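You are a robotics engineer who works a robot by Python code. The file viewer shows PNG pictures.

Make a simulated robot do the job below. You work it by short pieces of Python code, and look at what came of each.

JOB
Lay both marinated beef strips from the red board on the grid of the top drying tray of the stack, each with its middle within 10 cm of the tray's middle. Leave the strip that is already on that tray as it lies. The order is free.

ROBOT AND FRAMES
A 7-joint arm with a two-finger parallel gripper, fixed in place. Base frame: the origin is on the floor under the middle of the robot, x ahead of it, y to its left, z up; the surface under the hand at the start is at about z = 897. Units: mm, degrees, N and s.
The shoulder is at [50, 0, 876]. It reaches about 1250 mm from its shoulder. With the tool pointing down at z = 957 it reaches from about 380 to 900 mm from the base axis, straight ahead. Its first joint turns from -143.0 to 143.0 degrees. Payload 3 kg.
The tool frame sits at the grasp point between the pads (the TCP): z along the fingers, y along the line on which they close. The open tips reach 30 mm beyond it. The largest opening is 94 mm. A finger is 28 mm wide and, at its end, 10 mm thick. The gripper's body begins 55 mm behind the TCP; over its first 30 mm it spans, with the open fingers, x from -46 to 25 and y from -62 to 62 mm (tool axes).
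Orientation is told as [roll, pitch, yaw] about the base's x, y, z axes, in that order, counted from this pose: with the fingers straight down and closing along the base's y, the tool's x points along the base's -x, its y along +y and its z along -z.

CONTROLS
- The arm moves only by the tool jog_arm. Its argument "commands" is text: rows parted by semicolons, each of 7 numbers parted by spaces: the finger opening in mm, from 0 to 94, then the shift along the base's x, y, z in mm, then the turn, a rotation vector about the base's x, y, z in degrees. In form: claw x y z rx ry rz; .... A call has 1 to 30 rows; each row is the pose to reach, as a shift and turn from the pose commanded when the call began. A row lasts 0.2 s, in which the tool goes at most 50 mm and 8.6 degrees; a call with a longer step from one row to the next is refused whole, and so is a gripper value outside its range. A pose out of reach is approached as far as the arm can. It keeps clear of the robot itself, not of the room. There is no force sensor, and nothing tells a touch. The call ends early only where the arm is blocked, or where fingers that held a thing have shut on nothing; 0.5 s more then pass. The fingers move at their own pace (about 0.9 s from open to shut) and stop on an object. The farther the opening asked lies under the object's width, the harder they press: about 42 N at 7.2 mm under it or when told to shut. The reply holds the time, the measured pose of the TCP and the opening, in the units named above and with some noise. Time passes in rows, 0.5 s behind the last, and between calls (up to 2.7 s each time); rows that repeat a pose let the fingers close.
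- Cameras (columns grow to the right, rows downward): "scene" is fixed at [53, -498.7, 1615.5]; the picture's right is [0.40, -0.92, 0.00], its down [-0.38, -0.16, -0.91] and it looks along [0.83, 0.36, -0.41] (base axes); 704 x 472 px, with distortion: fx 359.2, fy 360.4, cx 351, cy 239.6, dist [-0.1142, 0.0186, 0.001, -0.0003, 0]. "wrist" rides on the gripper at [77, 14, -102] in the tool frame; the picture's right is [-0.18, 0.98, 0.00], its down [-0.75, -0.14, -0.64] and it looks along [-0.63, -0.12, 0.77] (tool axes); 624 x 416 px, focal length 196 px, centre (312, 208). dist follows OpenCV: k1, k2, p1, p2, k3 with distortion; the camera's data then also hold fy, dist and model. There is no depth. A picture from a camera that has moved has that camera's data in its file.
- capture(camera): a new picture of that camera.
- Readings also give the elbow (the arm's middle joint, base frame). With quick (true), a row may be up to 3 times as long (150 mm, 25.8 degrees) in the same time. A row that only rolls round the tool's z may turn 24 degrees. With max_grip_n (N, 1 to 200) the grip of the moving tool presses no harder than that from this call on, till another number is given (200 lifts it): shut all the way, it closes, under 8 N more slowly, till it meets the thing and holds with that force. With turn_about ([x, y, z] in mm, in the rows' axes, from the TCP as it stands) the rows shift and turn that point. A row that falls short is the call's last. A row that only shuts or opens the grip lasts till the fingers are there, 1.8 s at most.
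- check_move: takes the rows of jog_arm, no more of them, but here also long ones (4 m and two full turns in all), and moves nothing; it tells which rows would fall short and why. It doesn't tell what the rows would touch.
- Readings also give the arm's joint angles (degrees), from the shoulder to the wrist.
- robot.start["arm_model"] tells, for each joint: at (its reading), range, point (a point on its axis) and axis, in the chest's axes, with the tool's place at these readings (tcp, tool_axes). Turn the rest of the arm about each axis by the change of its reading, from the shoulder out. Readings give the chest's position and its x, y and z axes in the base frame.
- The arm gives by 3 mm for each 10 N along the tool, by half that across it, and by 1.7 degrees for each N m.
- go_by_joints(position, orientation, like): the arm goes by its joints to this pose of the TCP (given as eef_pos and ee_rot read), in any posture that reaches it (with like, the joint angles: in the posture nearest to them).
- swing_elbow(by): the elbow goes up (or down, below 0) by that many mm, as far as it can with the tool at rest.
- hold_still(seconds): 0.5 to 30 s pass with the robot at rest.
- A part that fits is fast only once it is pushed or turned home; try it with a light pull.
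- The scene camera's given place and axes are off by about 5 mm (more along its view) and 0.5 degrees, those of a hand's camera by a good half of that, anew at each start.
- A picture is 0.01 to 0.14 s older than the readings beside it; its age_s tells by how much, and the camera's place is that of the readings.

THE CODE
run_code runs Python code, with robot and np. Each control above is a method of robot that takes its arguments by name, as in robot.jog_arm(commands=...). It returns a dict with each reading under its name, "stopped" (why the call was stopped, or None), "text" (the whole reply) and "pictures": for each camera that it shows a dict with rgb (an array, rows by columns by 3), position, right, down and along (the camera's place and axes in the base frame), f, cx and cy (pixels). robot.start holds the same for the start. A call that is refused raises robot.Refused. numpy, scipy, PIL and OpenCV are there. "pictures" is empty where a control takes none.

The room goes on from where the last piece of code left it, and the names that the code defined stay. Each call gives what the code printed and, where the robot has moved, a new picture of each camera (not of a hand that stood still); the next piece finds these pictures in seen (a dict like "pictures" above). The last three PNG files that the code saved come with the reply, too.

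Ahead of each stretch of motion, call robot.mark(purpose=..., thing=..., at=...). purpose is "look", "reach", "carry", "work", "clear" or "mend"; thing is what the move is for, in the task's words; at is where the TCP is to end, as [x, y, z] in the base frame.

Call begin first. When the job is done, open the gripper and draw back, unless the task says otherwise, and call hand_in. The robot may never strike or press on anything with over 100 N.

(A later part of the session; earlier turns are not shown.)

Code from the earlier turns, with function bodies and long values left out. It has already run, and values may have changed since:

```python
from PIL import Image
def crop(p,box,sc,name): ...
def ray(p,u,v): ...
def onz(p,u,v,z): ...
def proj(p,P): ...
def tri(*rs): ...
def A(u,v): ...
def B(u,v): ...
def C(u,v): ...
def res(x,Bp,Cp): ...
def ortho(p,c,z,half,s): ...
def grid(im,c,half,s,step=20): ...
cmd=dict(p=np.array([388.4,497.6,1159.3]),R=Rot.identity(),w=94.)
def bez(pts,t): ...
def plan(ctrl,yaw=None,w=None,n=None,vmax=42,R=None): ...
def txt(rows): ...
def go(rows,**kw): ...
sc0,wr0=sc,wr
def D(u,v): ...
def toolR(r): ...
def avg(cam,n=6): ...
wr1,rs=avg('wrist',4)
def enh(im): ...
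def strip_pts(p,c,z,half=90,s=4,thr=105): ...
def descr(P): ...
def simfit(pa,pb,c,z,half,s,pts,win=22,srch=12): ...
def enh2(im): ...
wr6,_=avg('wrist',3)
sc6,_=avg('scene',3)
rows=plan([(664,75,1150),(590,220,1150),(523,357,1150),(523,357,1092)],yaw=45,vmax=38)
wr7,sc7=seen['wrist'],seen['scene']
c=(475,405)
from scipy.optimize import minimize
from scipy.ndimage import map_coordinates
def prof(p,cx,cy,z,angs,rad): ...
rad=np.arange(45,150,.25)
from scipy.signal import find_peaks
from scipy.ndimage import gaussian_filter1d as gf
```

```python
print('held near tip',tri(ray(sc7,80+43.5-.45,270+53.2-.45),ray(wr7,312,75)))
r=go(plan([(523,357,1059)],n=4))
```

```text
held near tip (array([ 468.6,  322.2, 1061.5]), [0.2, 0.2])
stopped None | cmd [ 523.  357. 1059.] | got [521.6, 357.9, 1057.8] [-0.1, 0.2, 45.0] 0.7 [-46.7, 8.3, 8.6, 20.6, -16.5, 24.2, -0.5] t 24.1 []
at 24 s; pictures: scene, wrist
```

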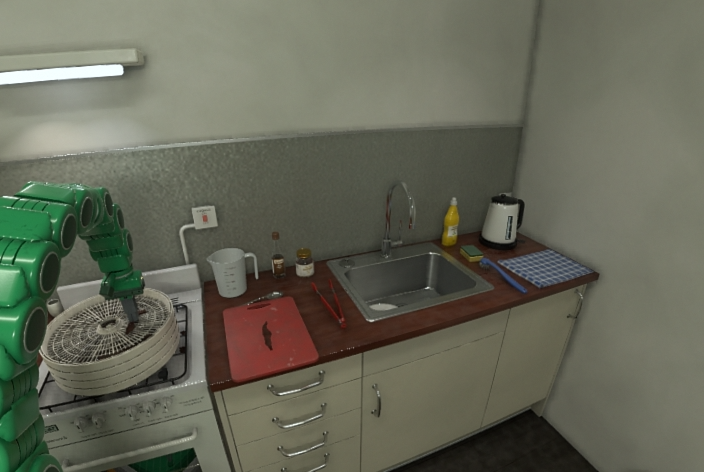

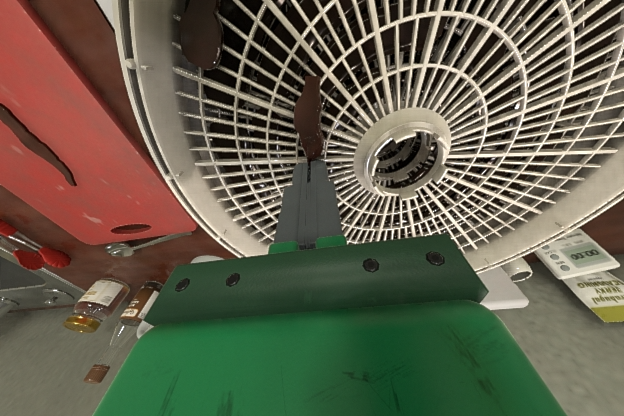

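```python
wr8,sc8=seen['wrist'],seen['scene']
def rings(p,angs,z=1018):
    def cost(x):
        q=prof(p,x[0],x[1],z,angs,rad);return -np.std(q-gf(q,20))
    best=min(((cost((x,y)),x,y) for x in range(466,485,2) for y in range(398,419,2)))
    o=minimize(cost,best[1:],method='Nelder-Mead',options=dict(initial_simplex=np.array(best[1:])+np.array([[0,0],[1,0],[0,1]]),xatol=.05))
    q=prof(p,*o.x,z,angs,rad);print(o.x,rad[find_peaks(q,prominence=8)[0]],p['position'])
for z in (1018,1023):
  rings(wr0,np.arange(20,250,.5),z)
  rings(wr7,np.r_[np.arange(60,170,.5),np.arange(-85,-40,.5)],z)
  rings(wr8,np.r_[np.arange(60,170,.5),np.arange(-75,-40,.5)],z)
  rings(sc0,np.arange(-50,170,.5),z)
crop(sc8,(80,270,180,350),10,'b.png')
```

```text
[476.2 405.5] [ 57.2  78.8 100.2 122.  143.5] [ 310.9  512.7 1262.2]
[474.  408.4] [ 58.   79.8 101.8 124.  146. ] [ 457.6  315.  1194.8]
[475.1 408.2] [ 48.8  58.2  72.5  80.   89.2 102.  124.2 146.2] [ 457.4  314.2 1160.2]
[474.  408.2] [ 56.2  78.   98.8 120.2 141.8] [  53.  -498.7 1615.5]
[472.8 407.7] [ 56.   77.   98.2 119.5 140.8] [ 310.9  512.7 1262.2]
[473.5 405.8] [ 56.5  77.5  99.  120.2 141.8] [ 457.6  315.  1194.8]
[474.5 404.9] [ 47.   56.2  70.   77.2  86.2  98.5 120.  141.2] [ 457.4  314.2 1160.2]
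[470.5 400.6] [ 55.8  77.2  97.8 119.2 140.5] [  53.  -498.7 1615.5]
at 24 s; pictures: b.png
```

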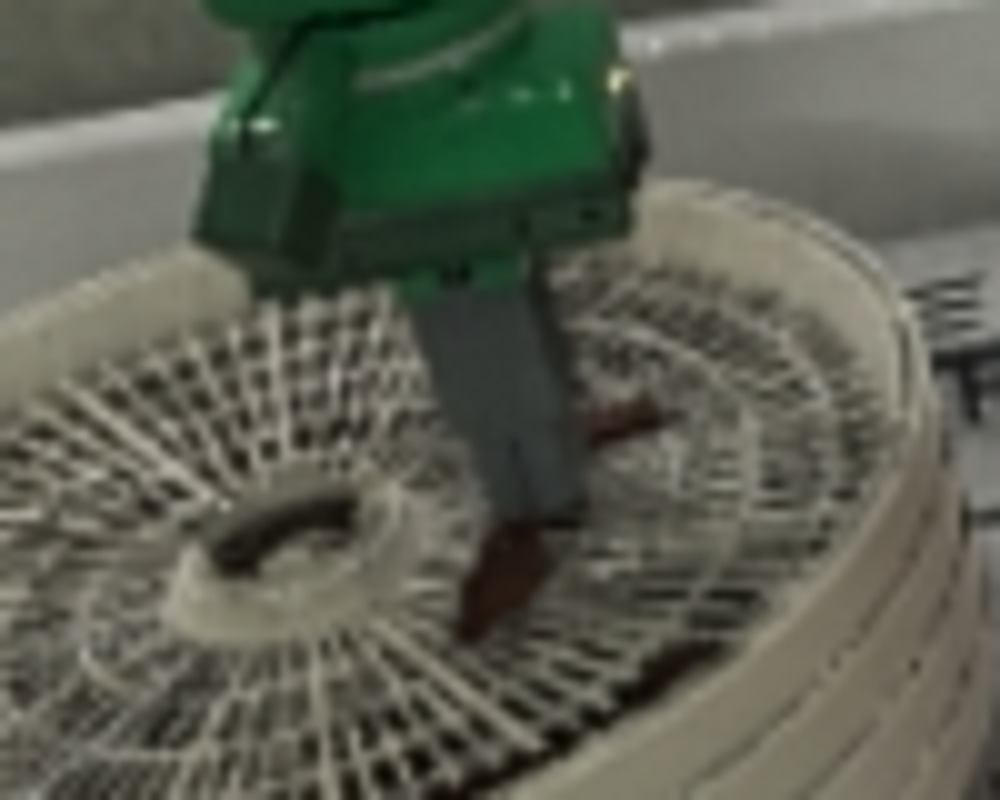

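```python
cmd['p']=np.array([522,357.6,1058.5])
r=go([[0,0,0,-3,0,0,0]])
robot.mark(purpose='clear',thing='first marinated beef strip',at=[524,354,1110])
r=go([[14,0,0,0,0,0,0],[38,0,0,0,0,0,0],[38,0,0,6,0,0,0],[38,0,0,22,0,0,0],[38,1,-1,42,0,0,0],[38,2,-3.6,54.5,0,0,0]])
wr9,_=avg('wrist',1);sc9,_=avg('scene',1)
c=(475,405)
Image.fromarray(np.hstack([grid(ortho(p,c,1022,170,2.5),c,170,2.5) for p in (sc9,wr9)])).save('a.png')
c=(735,75)
Image.fromarray(np.hstack([grid(ortho(p,c,915.5,90,4),c,90,4,10) for p in (sc9,wr1)])).save('b.png')
```

```text
stopped None | cmd [ 522.   357.6 1055.5] | got [521.9, 357.6, 1055.7] [-0.1, 0.1, 45.0] 0.7 [-46.6, 8.3, 8.6, 20.7, -16.5, 24.0, -0.4] t 28.3 []
stopped None | cmd [ 524.  354. 1110.] | got [525.4, 354.1, 1107.9] [-0.1, 0.1, 45.0] 37.9 [-47.2, 7.7, 8.4, 18.9, -15.7, 27.0, -1.8] t 31.0 []
at 31 s; pictures: scene, wrist, a.png, b.png
```

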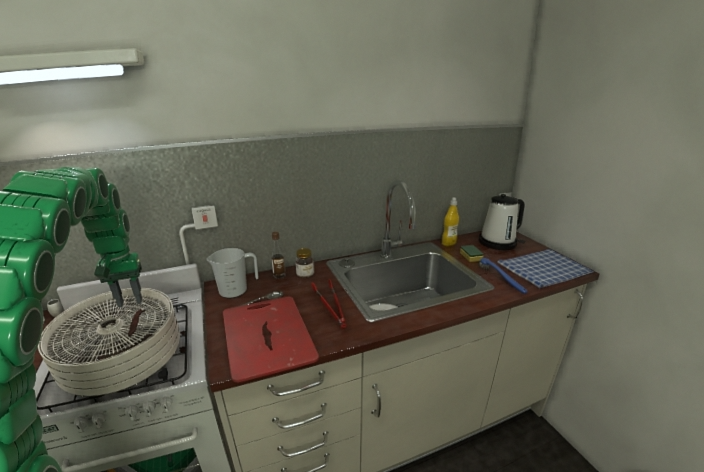

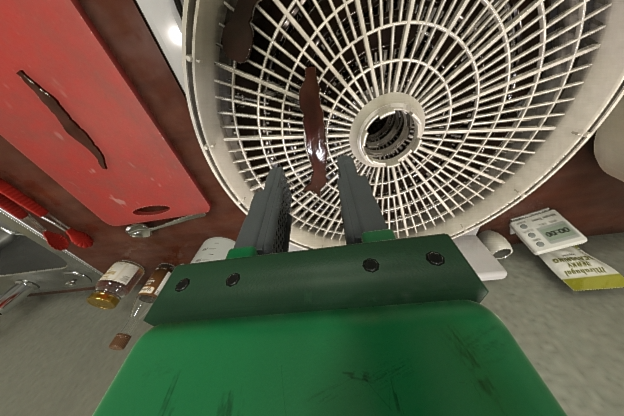

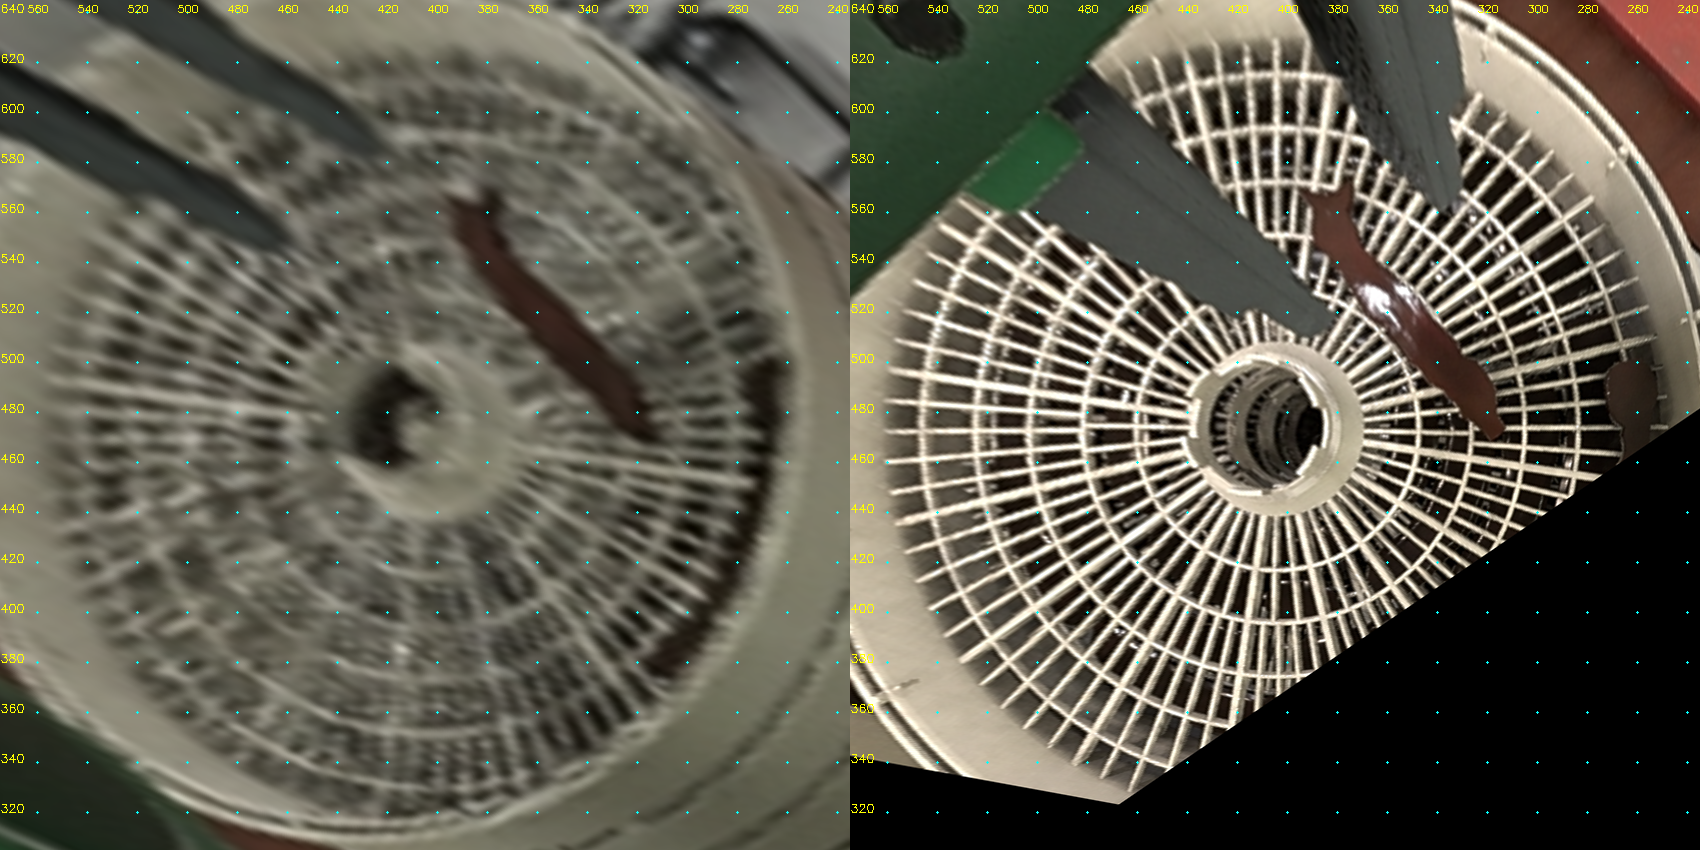

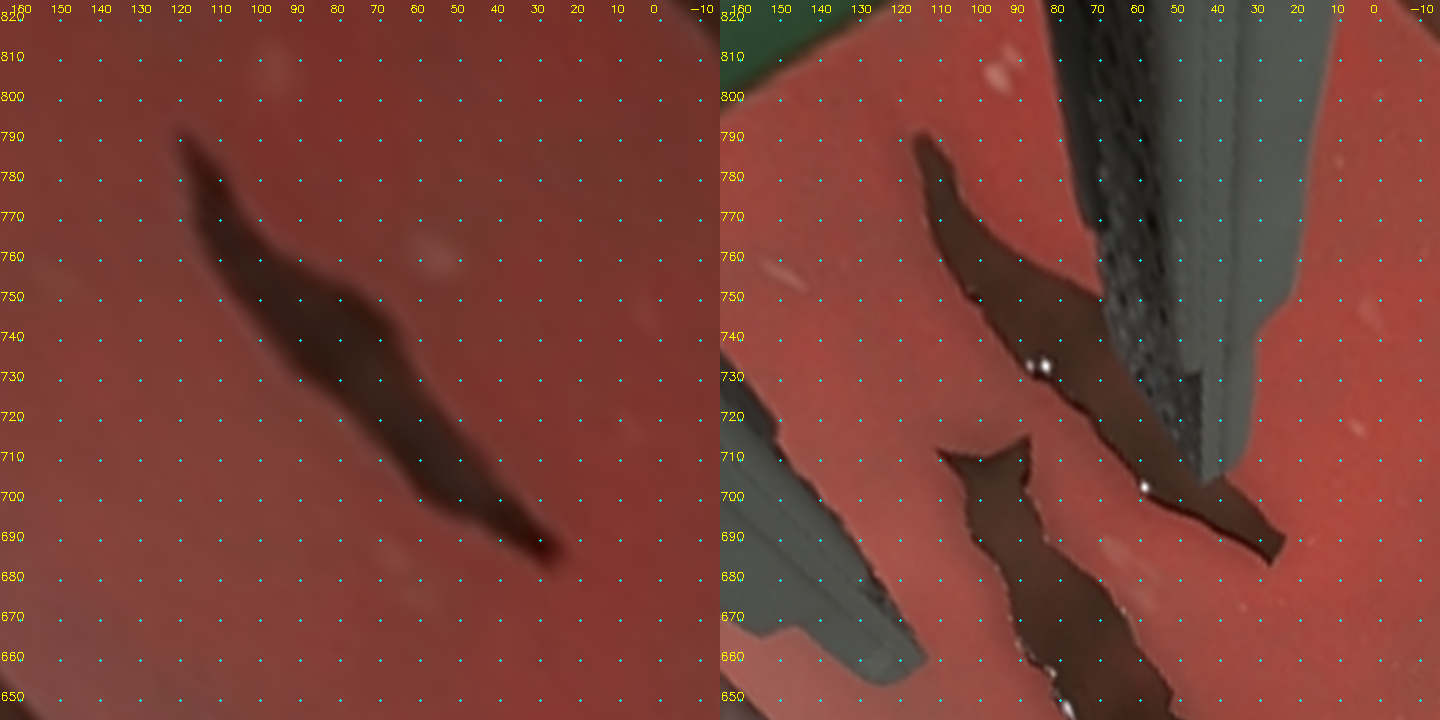

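```python
wr9,_=avg('wrist',5);sc9,_=avg('scene',5)
crop(wr9,(260,55,380,205),7,'a.png')
crop(sc9,(80,270,180,350),10,'b.png')
cmd['p']=np.array([524.5,354.,1109.])
rows=plan([(560,305,1135),(736,75,1150),(736,75,1040),(736,75,968)],yaw=41,w=44)
print(np.array(rows)[:,1:4]+cmd['p'])
print(robot.check_move(commands=txt(rows))['text'])
print('jug',onz(sc0,232,296,900))
```

```text
[[ 527.2  350.3 1110.8]
 [ 535.2  339.5 1114.7]
 [ 548.   322.4 1118.9]
 [ 564.8  300.1 1122.4]
 [ 584.8  273.5 1124.5]
 [ 607.3  243.9 1124.6]
 [ 631.3  212.3 1121.8]
 [ 655.9  180.  1115.4]
 [ 679.8  148.6 1104.2]
 [ 701.6  120.1 1087.1]
 [ 718.9   97.3 1063.5]
 [ 729.8   83.1 1035.5]
 [ 734.5   76.9 1008.5]
 [ 735.8   75.2  986.9]
 [ 736.    75.   972.9]
 [ 736.    75.   968. ]]
every row is in reach
jug [876.4 332.9 900. ]
at 31 s; pictures: scene, wrist, a.png, b.png
```

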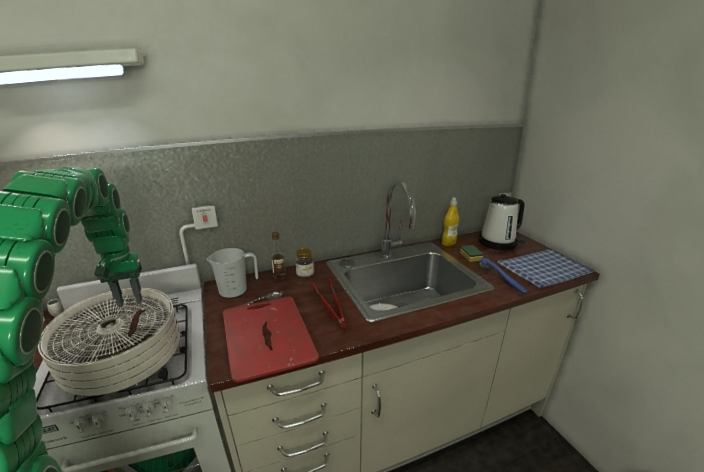

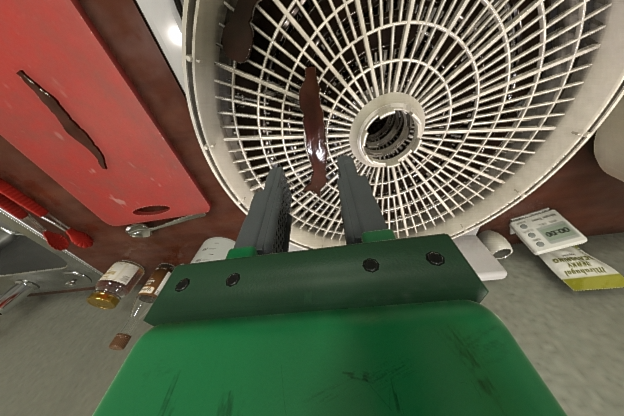

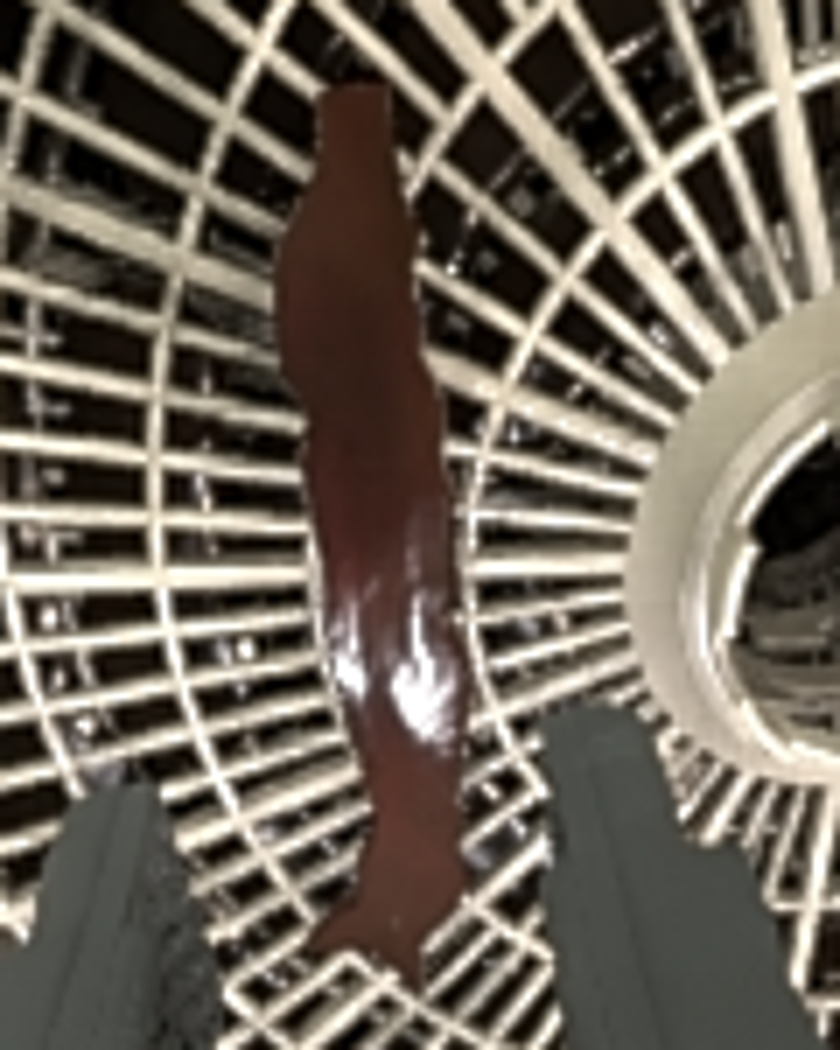

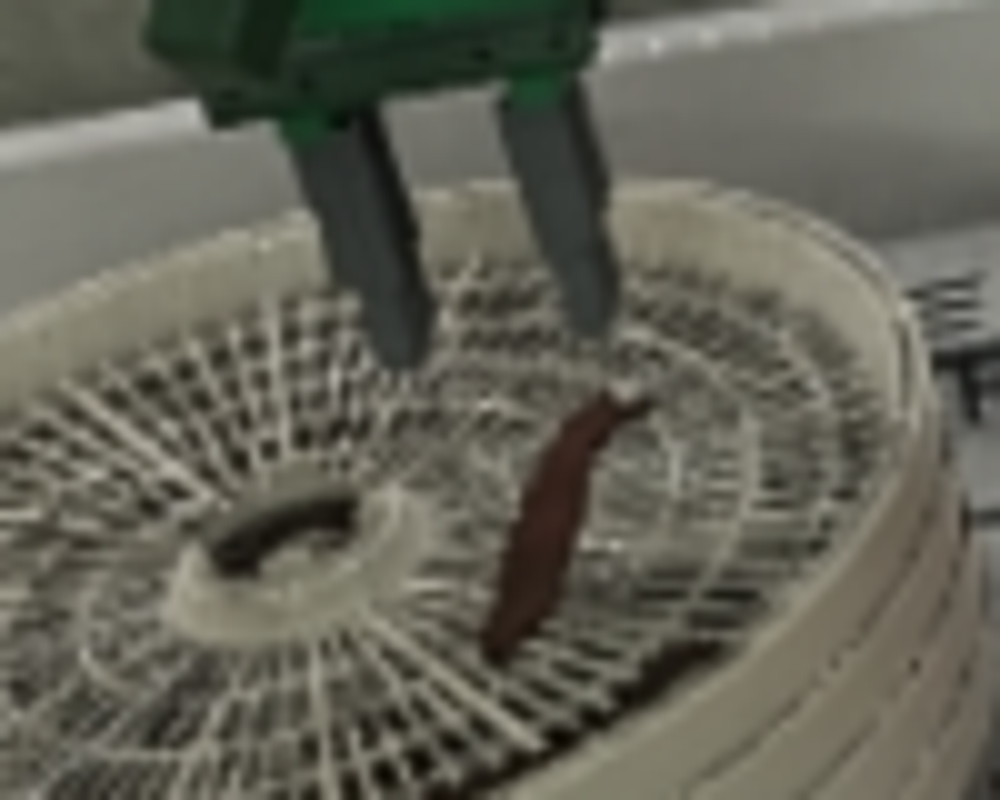

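```python
robot.mark(purpose='reach',thing='second marinated beef strip on the red board',at=[736,75,943])
r=go(rows)
wr10,_=avg('wrist',3)
P3,im=strip_pts(wr10,(735,75),916,thr=100)
Image.fromarray(grid(im,(735,75),90,4,10)).save('a.png')
crop(wr10,(210,50,400,250),5,'b.png')
print(wr10['position'])
```

```text
stopped None | cmd [736.  75. 968.] | got [735.7, 75.2, 968.4] [-0.1, -0.1, 40.9] 43.6 [-30.6, 13.5, 19.1, 14.9, -29.2, 24.9, -29.1] t 34.5 []
[ 669.    37.8 1069.6]
at 34 s; pictures: scene, wrist, a.png, b.png
```

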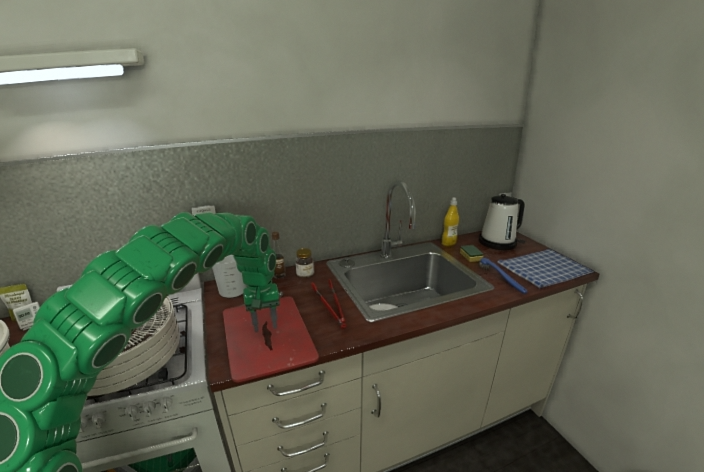

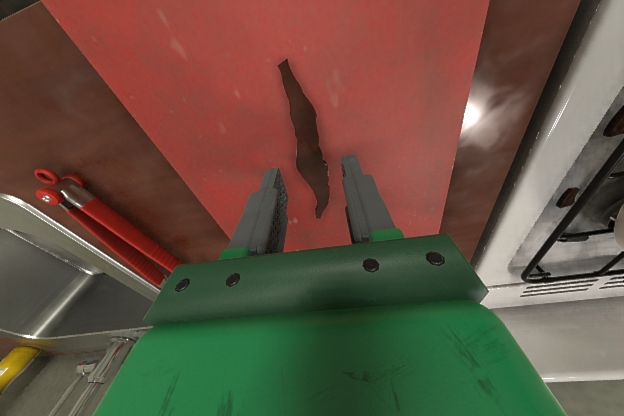

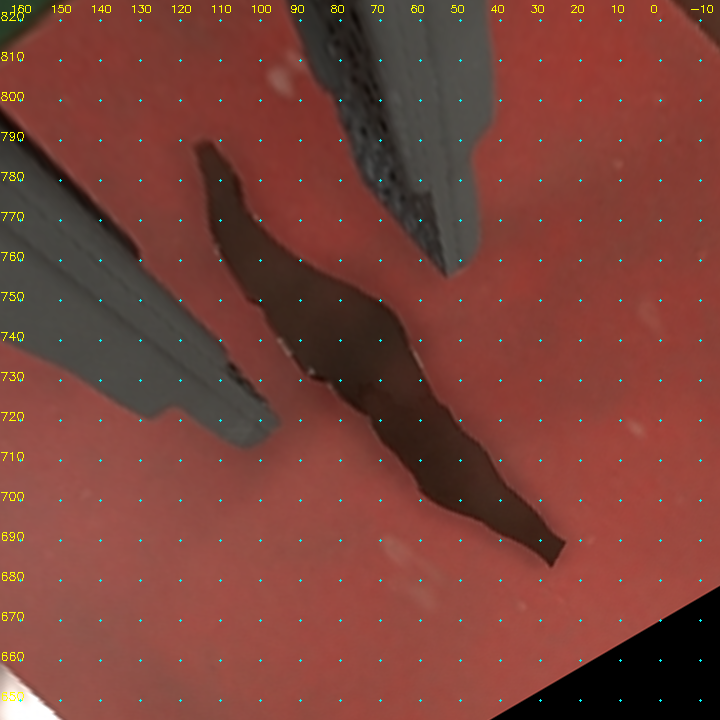

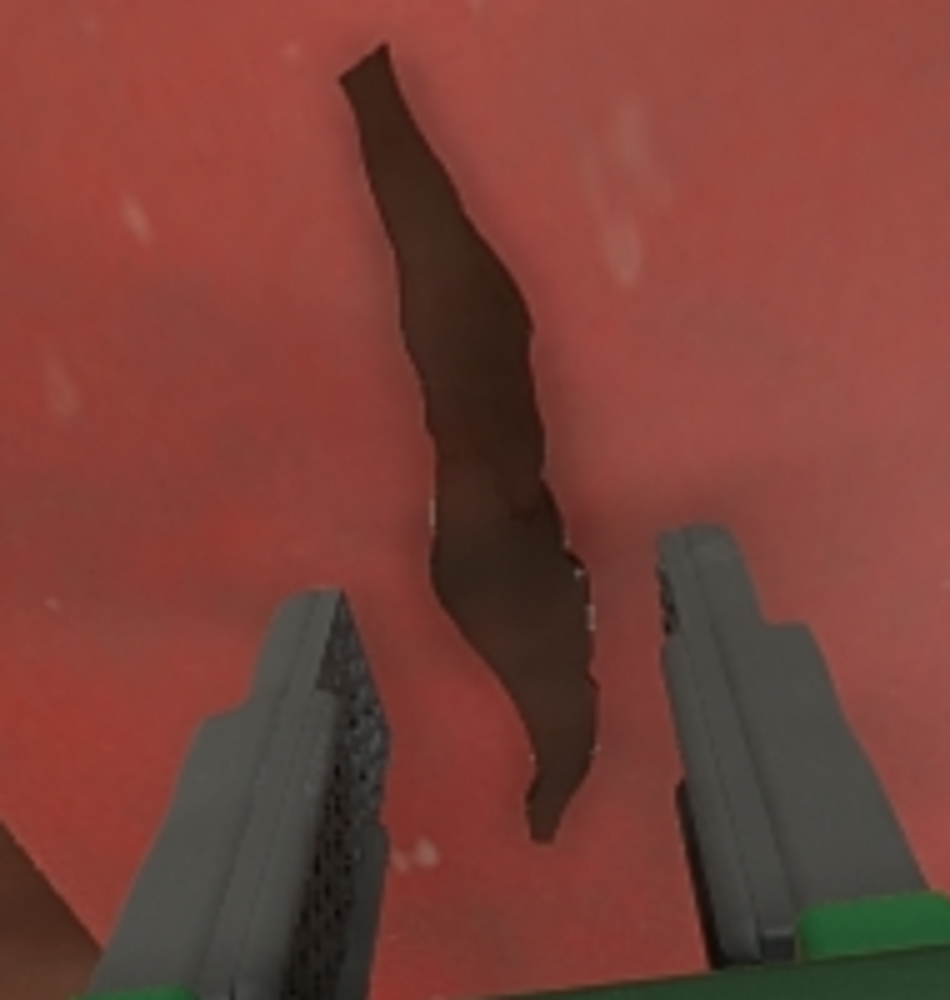

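```python
rows=plan([(735.6,74.6,942.8)],n=4)
rows.append([0]+rows[-1][1:])
r=go(rows,max_grip_n=4)
```

```text
stopped None | cmd [735.6  74.6 942.8] | got [735.1, 75.8, 943.6] [0.0, 0.3, 41.0] 5.8 [-30.0, 14.0, 19.1, 15.5, -29.3, 23.9, -28.7] t 38.2 []
at 39 s; pictures: scene, wrist
```

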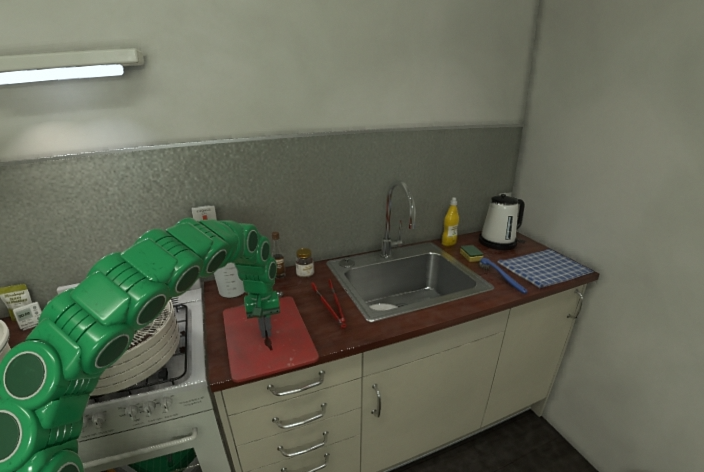

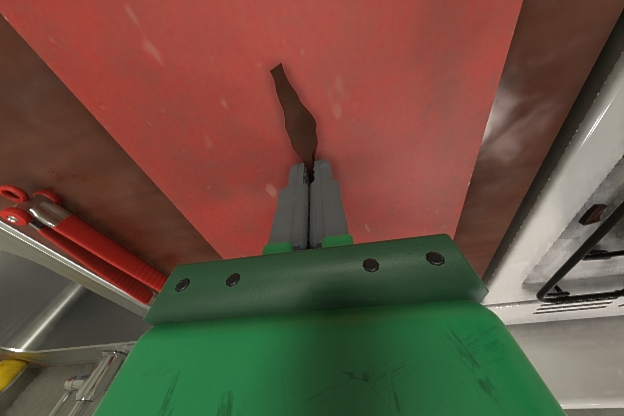

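```python
robot.mark(purpose='carry',thing='second marinated beef strip',at=[427,454,1055])
r=go(plan([(735.6,74.6,980)],n=4))
crop(seen['wrist'],(210,50,400,250),5,'a.png')
crop(seen['scene'],(200,280,320,380),8,'b.png')
```

```text
stopped None | cmd [735.6  74.6 980. ] | got [734.3, 75.7, 978.8] [0.0, 0.3, 41.0] 0.4 [-30.2, 13.4, 18.5, 14.8, -28.5, 25.4, -29.2] t 40.5 []
at 41 s; pictures: scene, wrist, a.png, b.png
```

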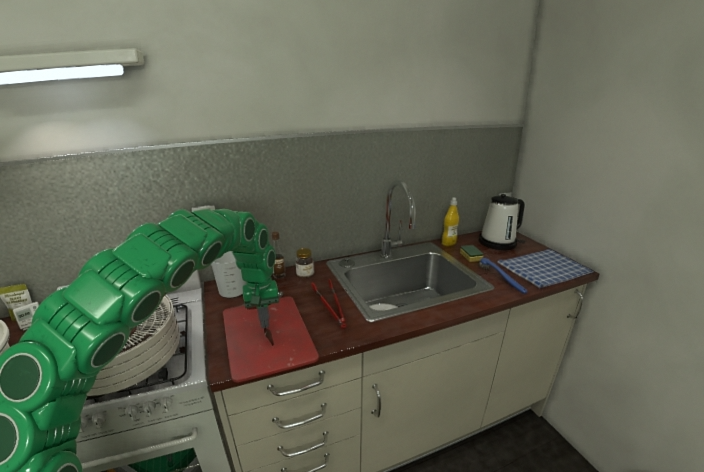

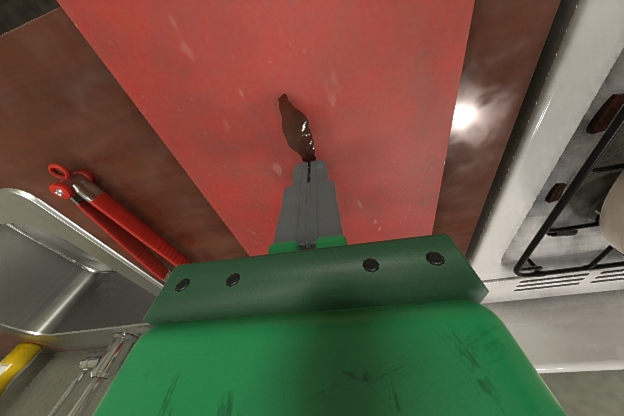

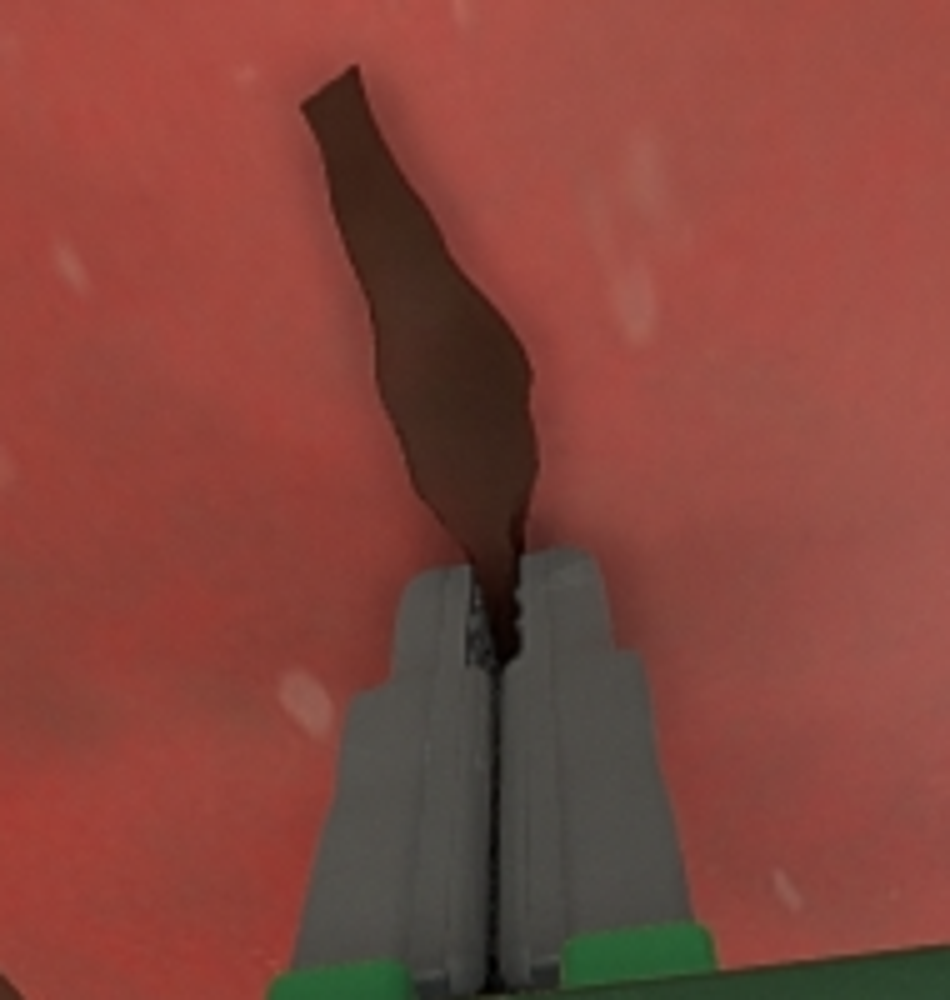

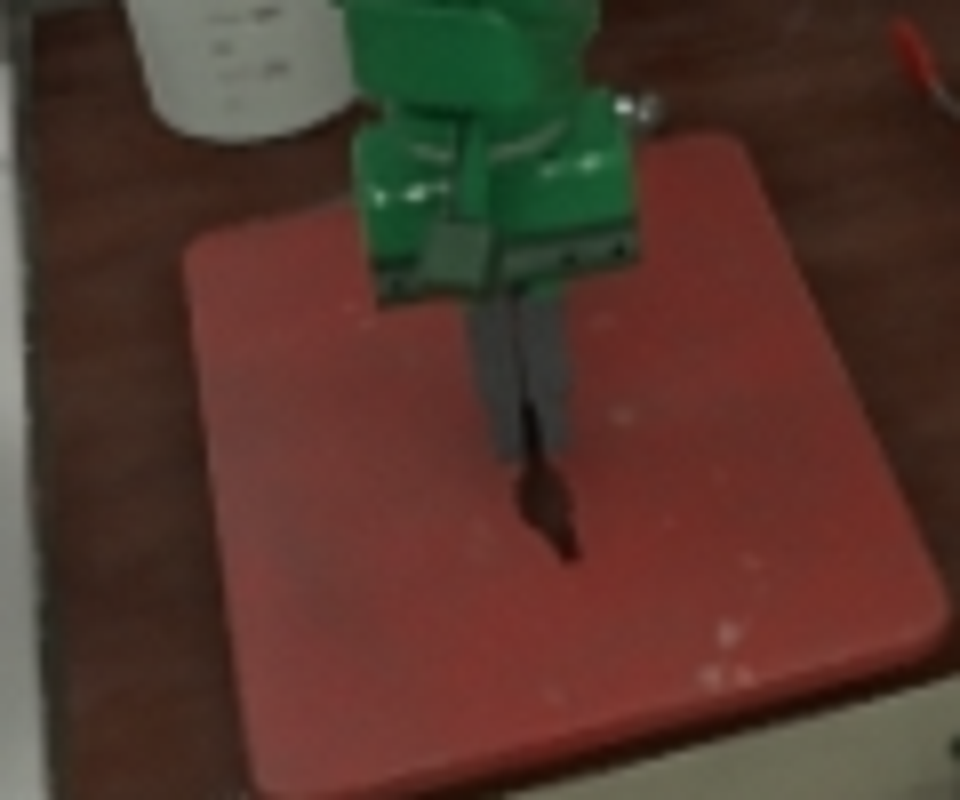

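```python
wr11,sc11=seen['wrist'],seen['scene']
crop(wr11,(250,80,370,200),8,'a.png')
crop(sc11,(235,295,305,360),14,'b.png')
print(tri(ray(sc11,272.5,344.5),ray(wr11,282,96)))
```

```text
(array([704. ,  33.6, 917.5]), [0.3, 0.3])
at 41 s; pictures: a.png, b.png
```

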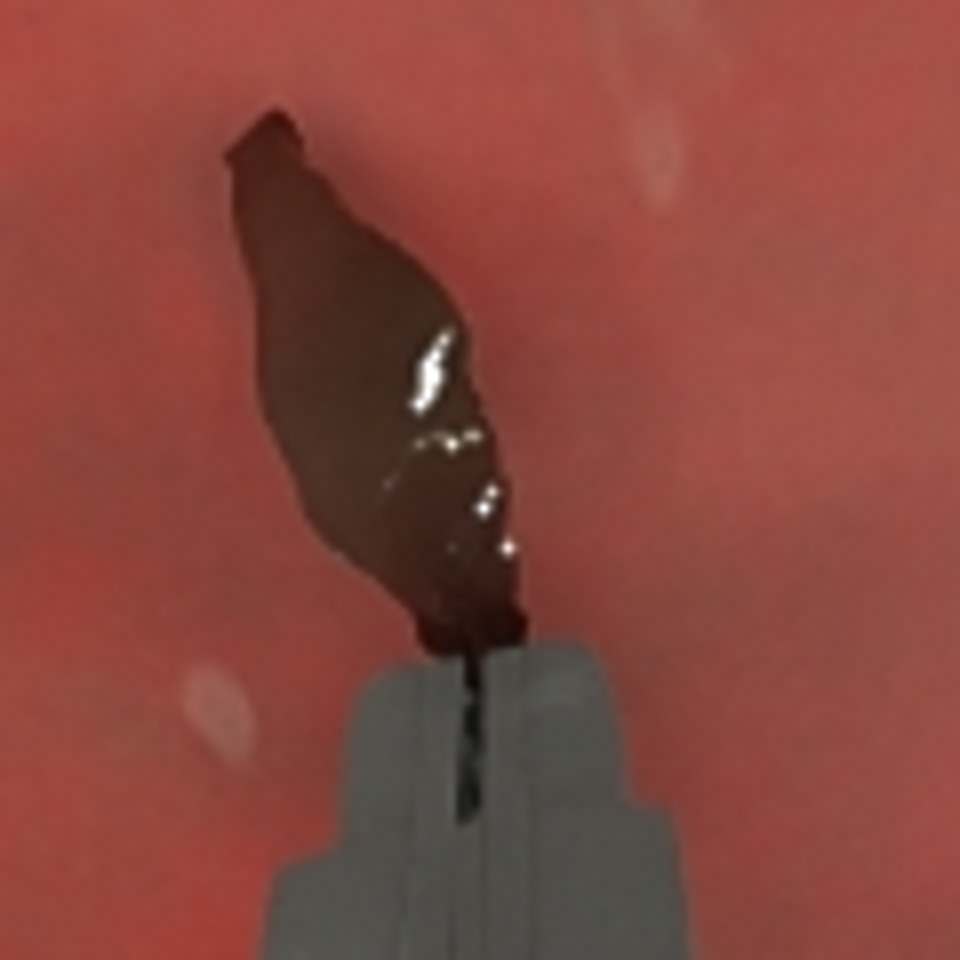

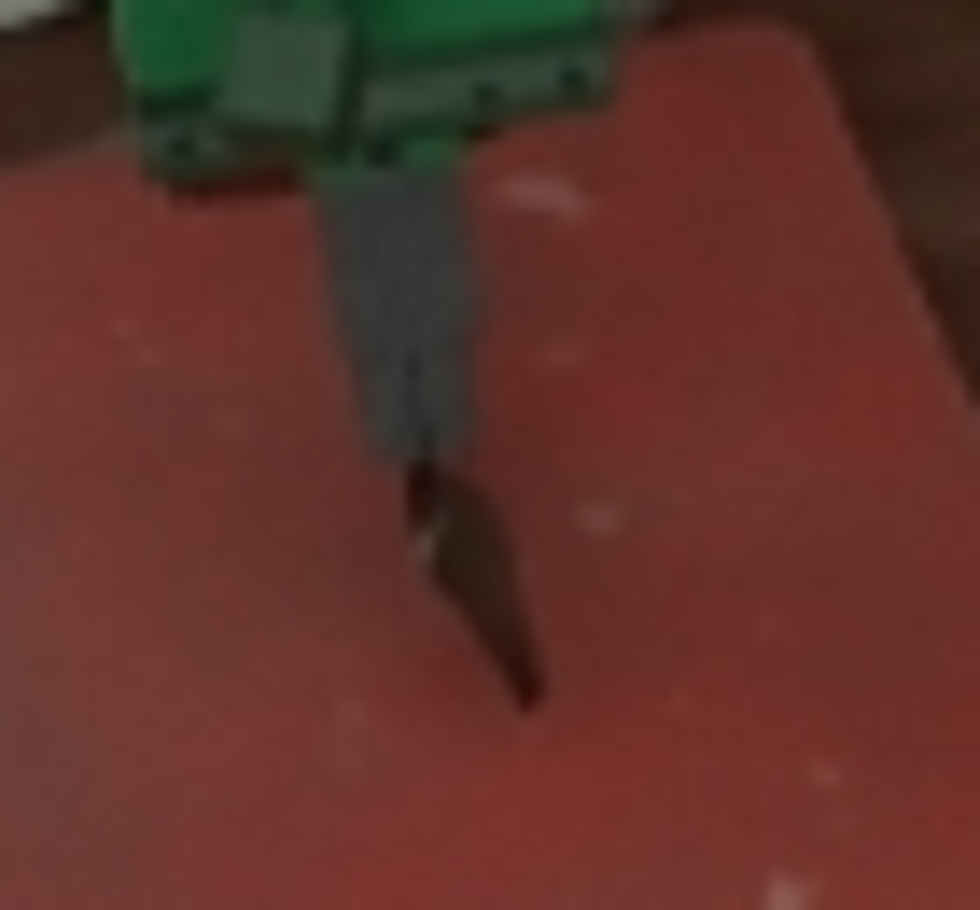

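```python
cmd['p']=np.array([734.8,75.5,979.6])
robot.mark(purpose='carry',thing='second marinated beef strip',at=[439,467,1056])
rows=plan([(734,77,1190),(640,250,1190),(470,440,1180),(439,467,1122)],yaw=30,vmax=40)
print(np.array(rows)[:,1:4]+cmd['p'])
r=go(rows,max_grip_n=6)
wr12,_=avg('wrist',1);sc12,_=avg('scene',1)
crop(wr12,(250,80,370,200),8,'a.png')
crop(sc12,(40,275,140,355),10,'b.png')
```

```text
[[ 734.8   75.5  983. ]
 [ 734.6   75.9  992.6]
 [ 734.    77.  1008. ]
 [ 732.4   79.9 1028.2]
 [ 728.9   85.9 1052.2]
 [ 722.6   96.5 1078.3]
 [ 712.5  113.2 1103.8]
 [ 698.2  135.8 1126.2]
 [ 680.3  163.  1143.8]
 [ 659.9  193.1 1156.5]
 [ 637.8  224.6 1165. ]
 [ 614.7  256.5 1170.1]
 [ 591.1  288.  1172.3]
 [ 567.5  318.6 1172.2]
 [ 544.5  347.5 1170.1]
 [ 522.5  374.4 1166.5]
 [ 502.   398.7 1161.4]
 [ 483.5  420.  1155.1]
 [ 467.6  437.8 1147.7]
 [ 454.7  451.5 1139.5]
 [ 445.6  460.8 1131.3]
 [ 440.5  465.6 1124.6]
 [ 439.   467.  1122. ]]
stopped None | cmd [ 439.  467. 1122.] | got [439.5, 464.8, 1122.1] [0.2, 0.0, 30.2] 0.4 [-55.3, 8.5, 4.0, 17.8, -7.2, 27.7, 22.6] t 46.4 []
at 48 s; pictures: scene, wrist, a.png, b.png
```

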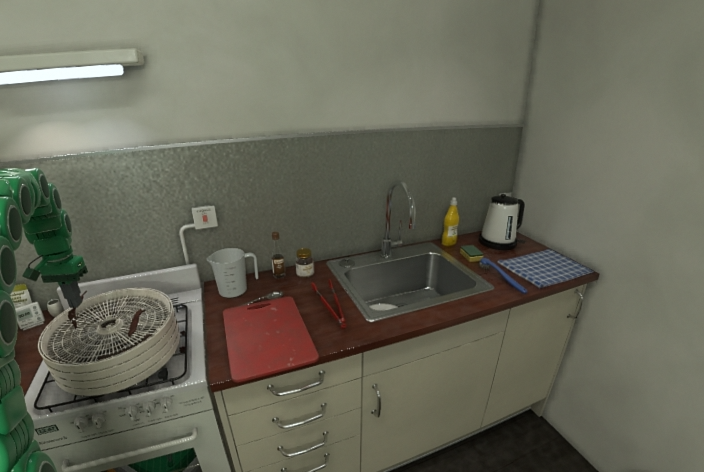

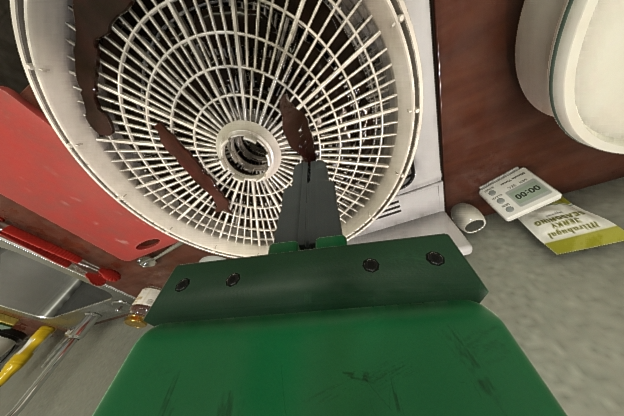

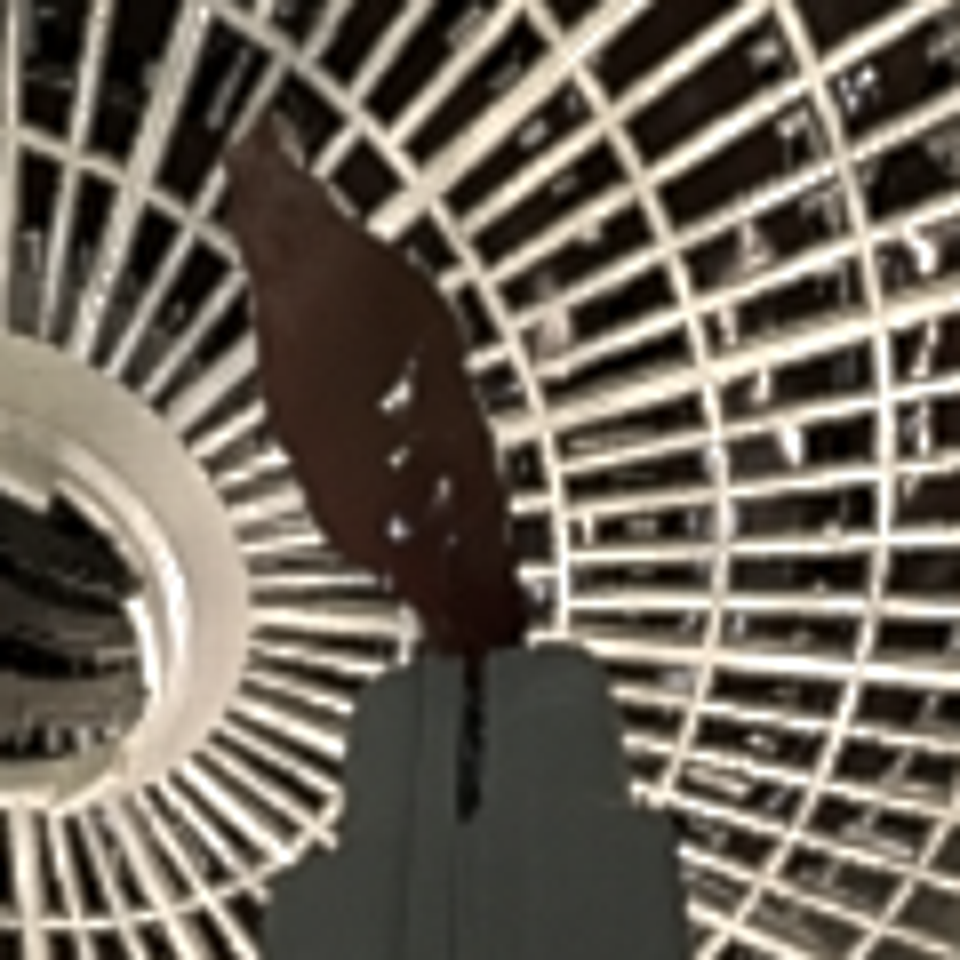

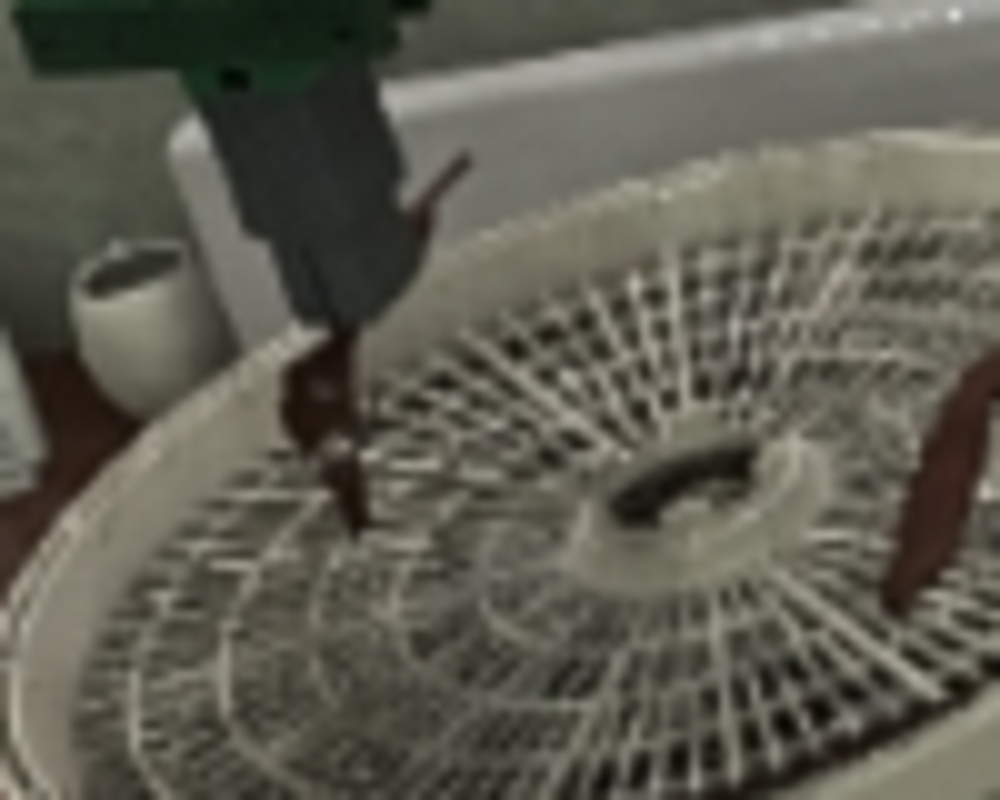

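```python
print(tri(ray(sc12,40+35.8-.45,275+53.5-.45),ray(wr12,281,97)))
cmd['p']=np.array([439.3,465.5,1122.])
robot.mark(purpose='carry',thing='second marinated beef strip',at=[451,472,1058])
rows=plan([(432,458,1090),(434,459,1078),(451,472,1058)],n=8)
print(np.array(rows)[:,1:4]+cmd['p'])
r=go(rows)
wr13,_=avg('wrist',1);sc13,_=avg('scene',1)
crop(wr13,(220,40,380,200),6,'a.png')
crop(sc13,(40,285,140,365),10,'b.png')
```

```text
(array([ 400.8,  429.5, 1055.1]), [1.6, 1.6])
[[ 438.7  464.8 1119.1]
 [ 437.1  463.2 1111.4]
 [ 435.6  461.4 1100.3]
 [ 435.8  460.9 1087.3]
 [ 439.4  463.3 1075. ]
 [ 444.8  467.3 1065.9]
 [ 449.2  470.7 1060.1]
 [ 451.   472.  1058. ]]
stopped None | cmd [ 451.  472. 1058.] | got [452.8, 471.9, 1058.6] [0.2, 0.0, 30.1] 0.4 [-54.2, 9.6, 4.0, 19.2, -7.1, 24.7, 22.2] t 50.3 []
at 52 s; pictures: scene, wrist, a.png, b.png
```

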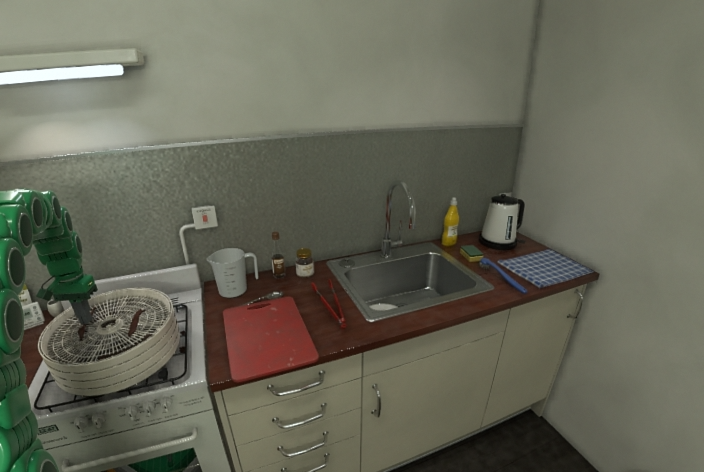

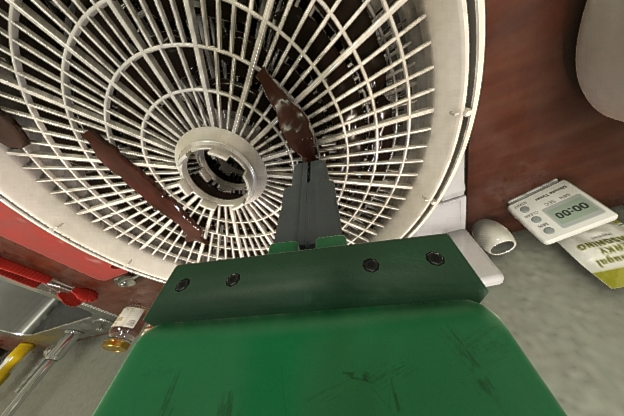

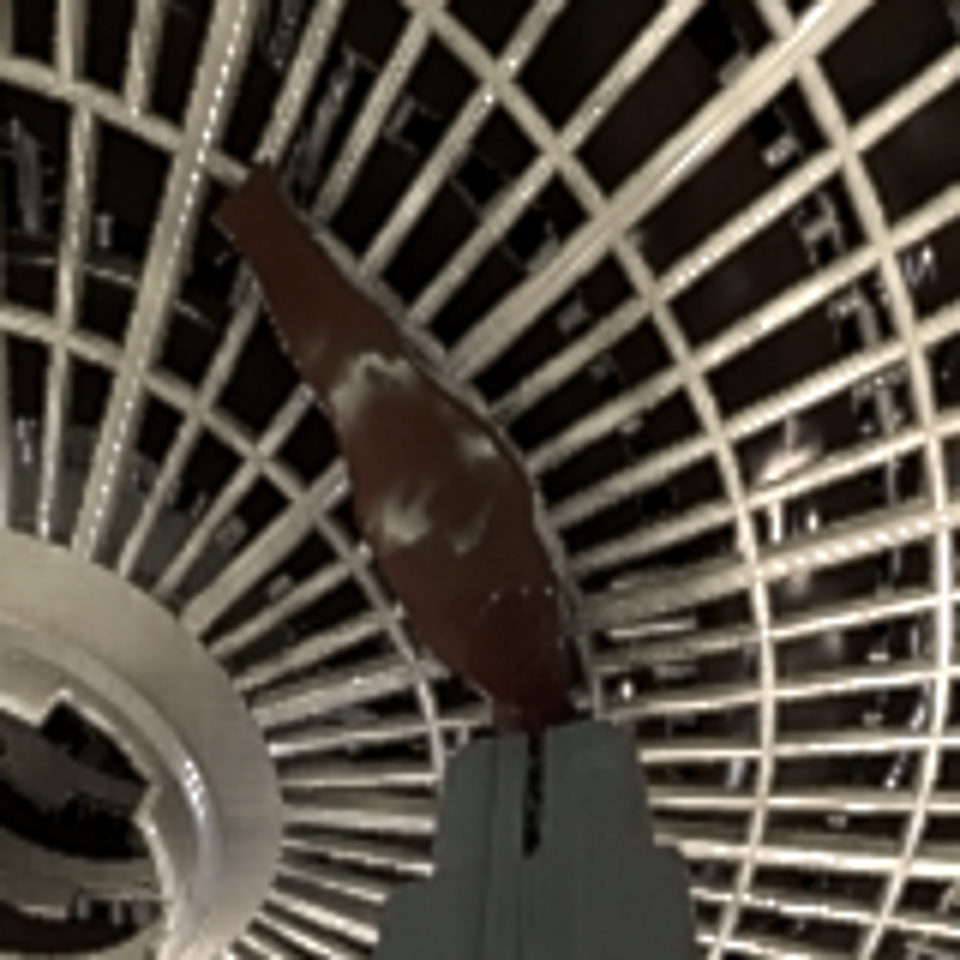

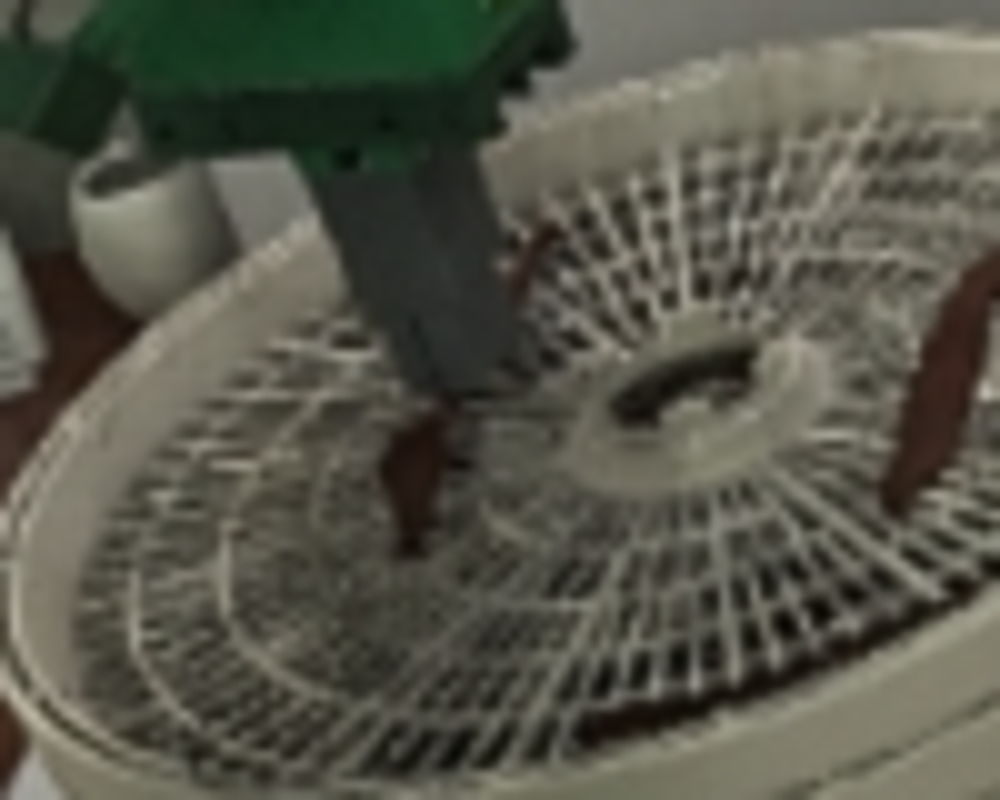

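```python
cmd['p']=np.array([452,472,1058.3])
robot.mark(purpose='clear',thing='second marinated beef strip',at=[432,477,1168])
r=go([[0,0,0,-2,0,0,0],[14,0,0,-2,0,0,0],[38,0,0,-2,0,0,0],[38,0,0,4,0,0,0],[38,0,0,20,0,0,0],[50,-2,0,45,0,0,0],[68,-8,2,72,0,0,0],[85,-15,4,96,0,0,0],[94,-20,5,110,0,0,0]])
wr14,_=avg('wrist',4);sc14,_=avg('scene',4)
c=(475,405)
Image.fromarray(np.hstack([grid(ortho(p,c,1022,170,2.5),c,170,2.5) for p in (wr0,wr14)])).save('a.png')
crop(sc14,(20,260,220,420),6,'b.png')
```

```text
stopped None | cmd [ 432.   477.  1168.3] | got [430.4, 476.1, 1168.5] [0.1, -0.1, 30.1] 94.1 [-55.3, 8.6, 2.6, 15.7, -4.8, 30.4, 22.8] t 55.1 []
at 55 s; pictures: scene, wrist, a.png, b.png
```

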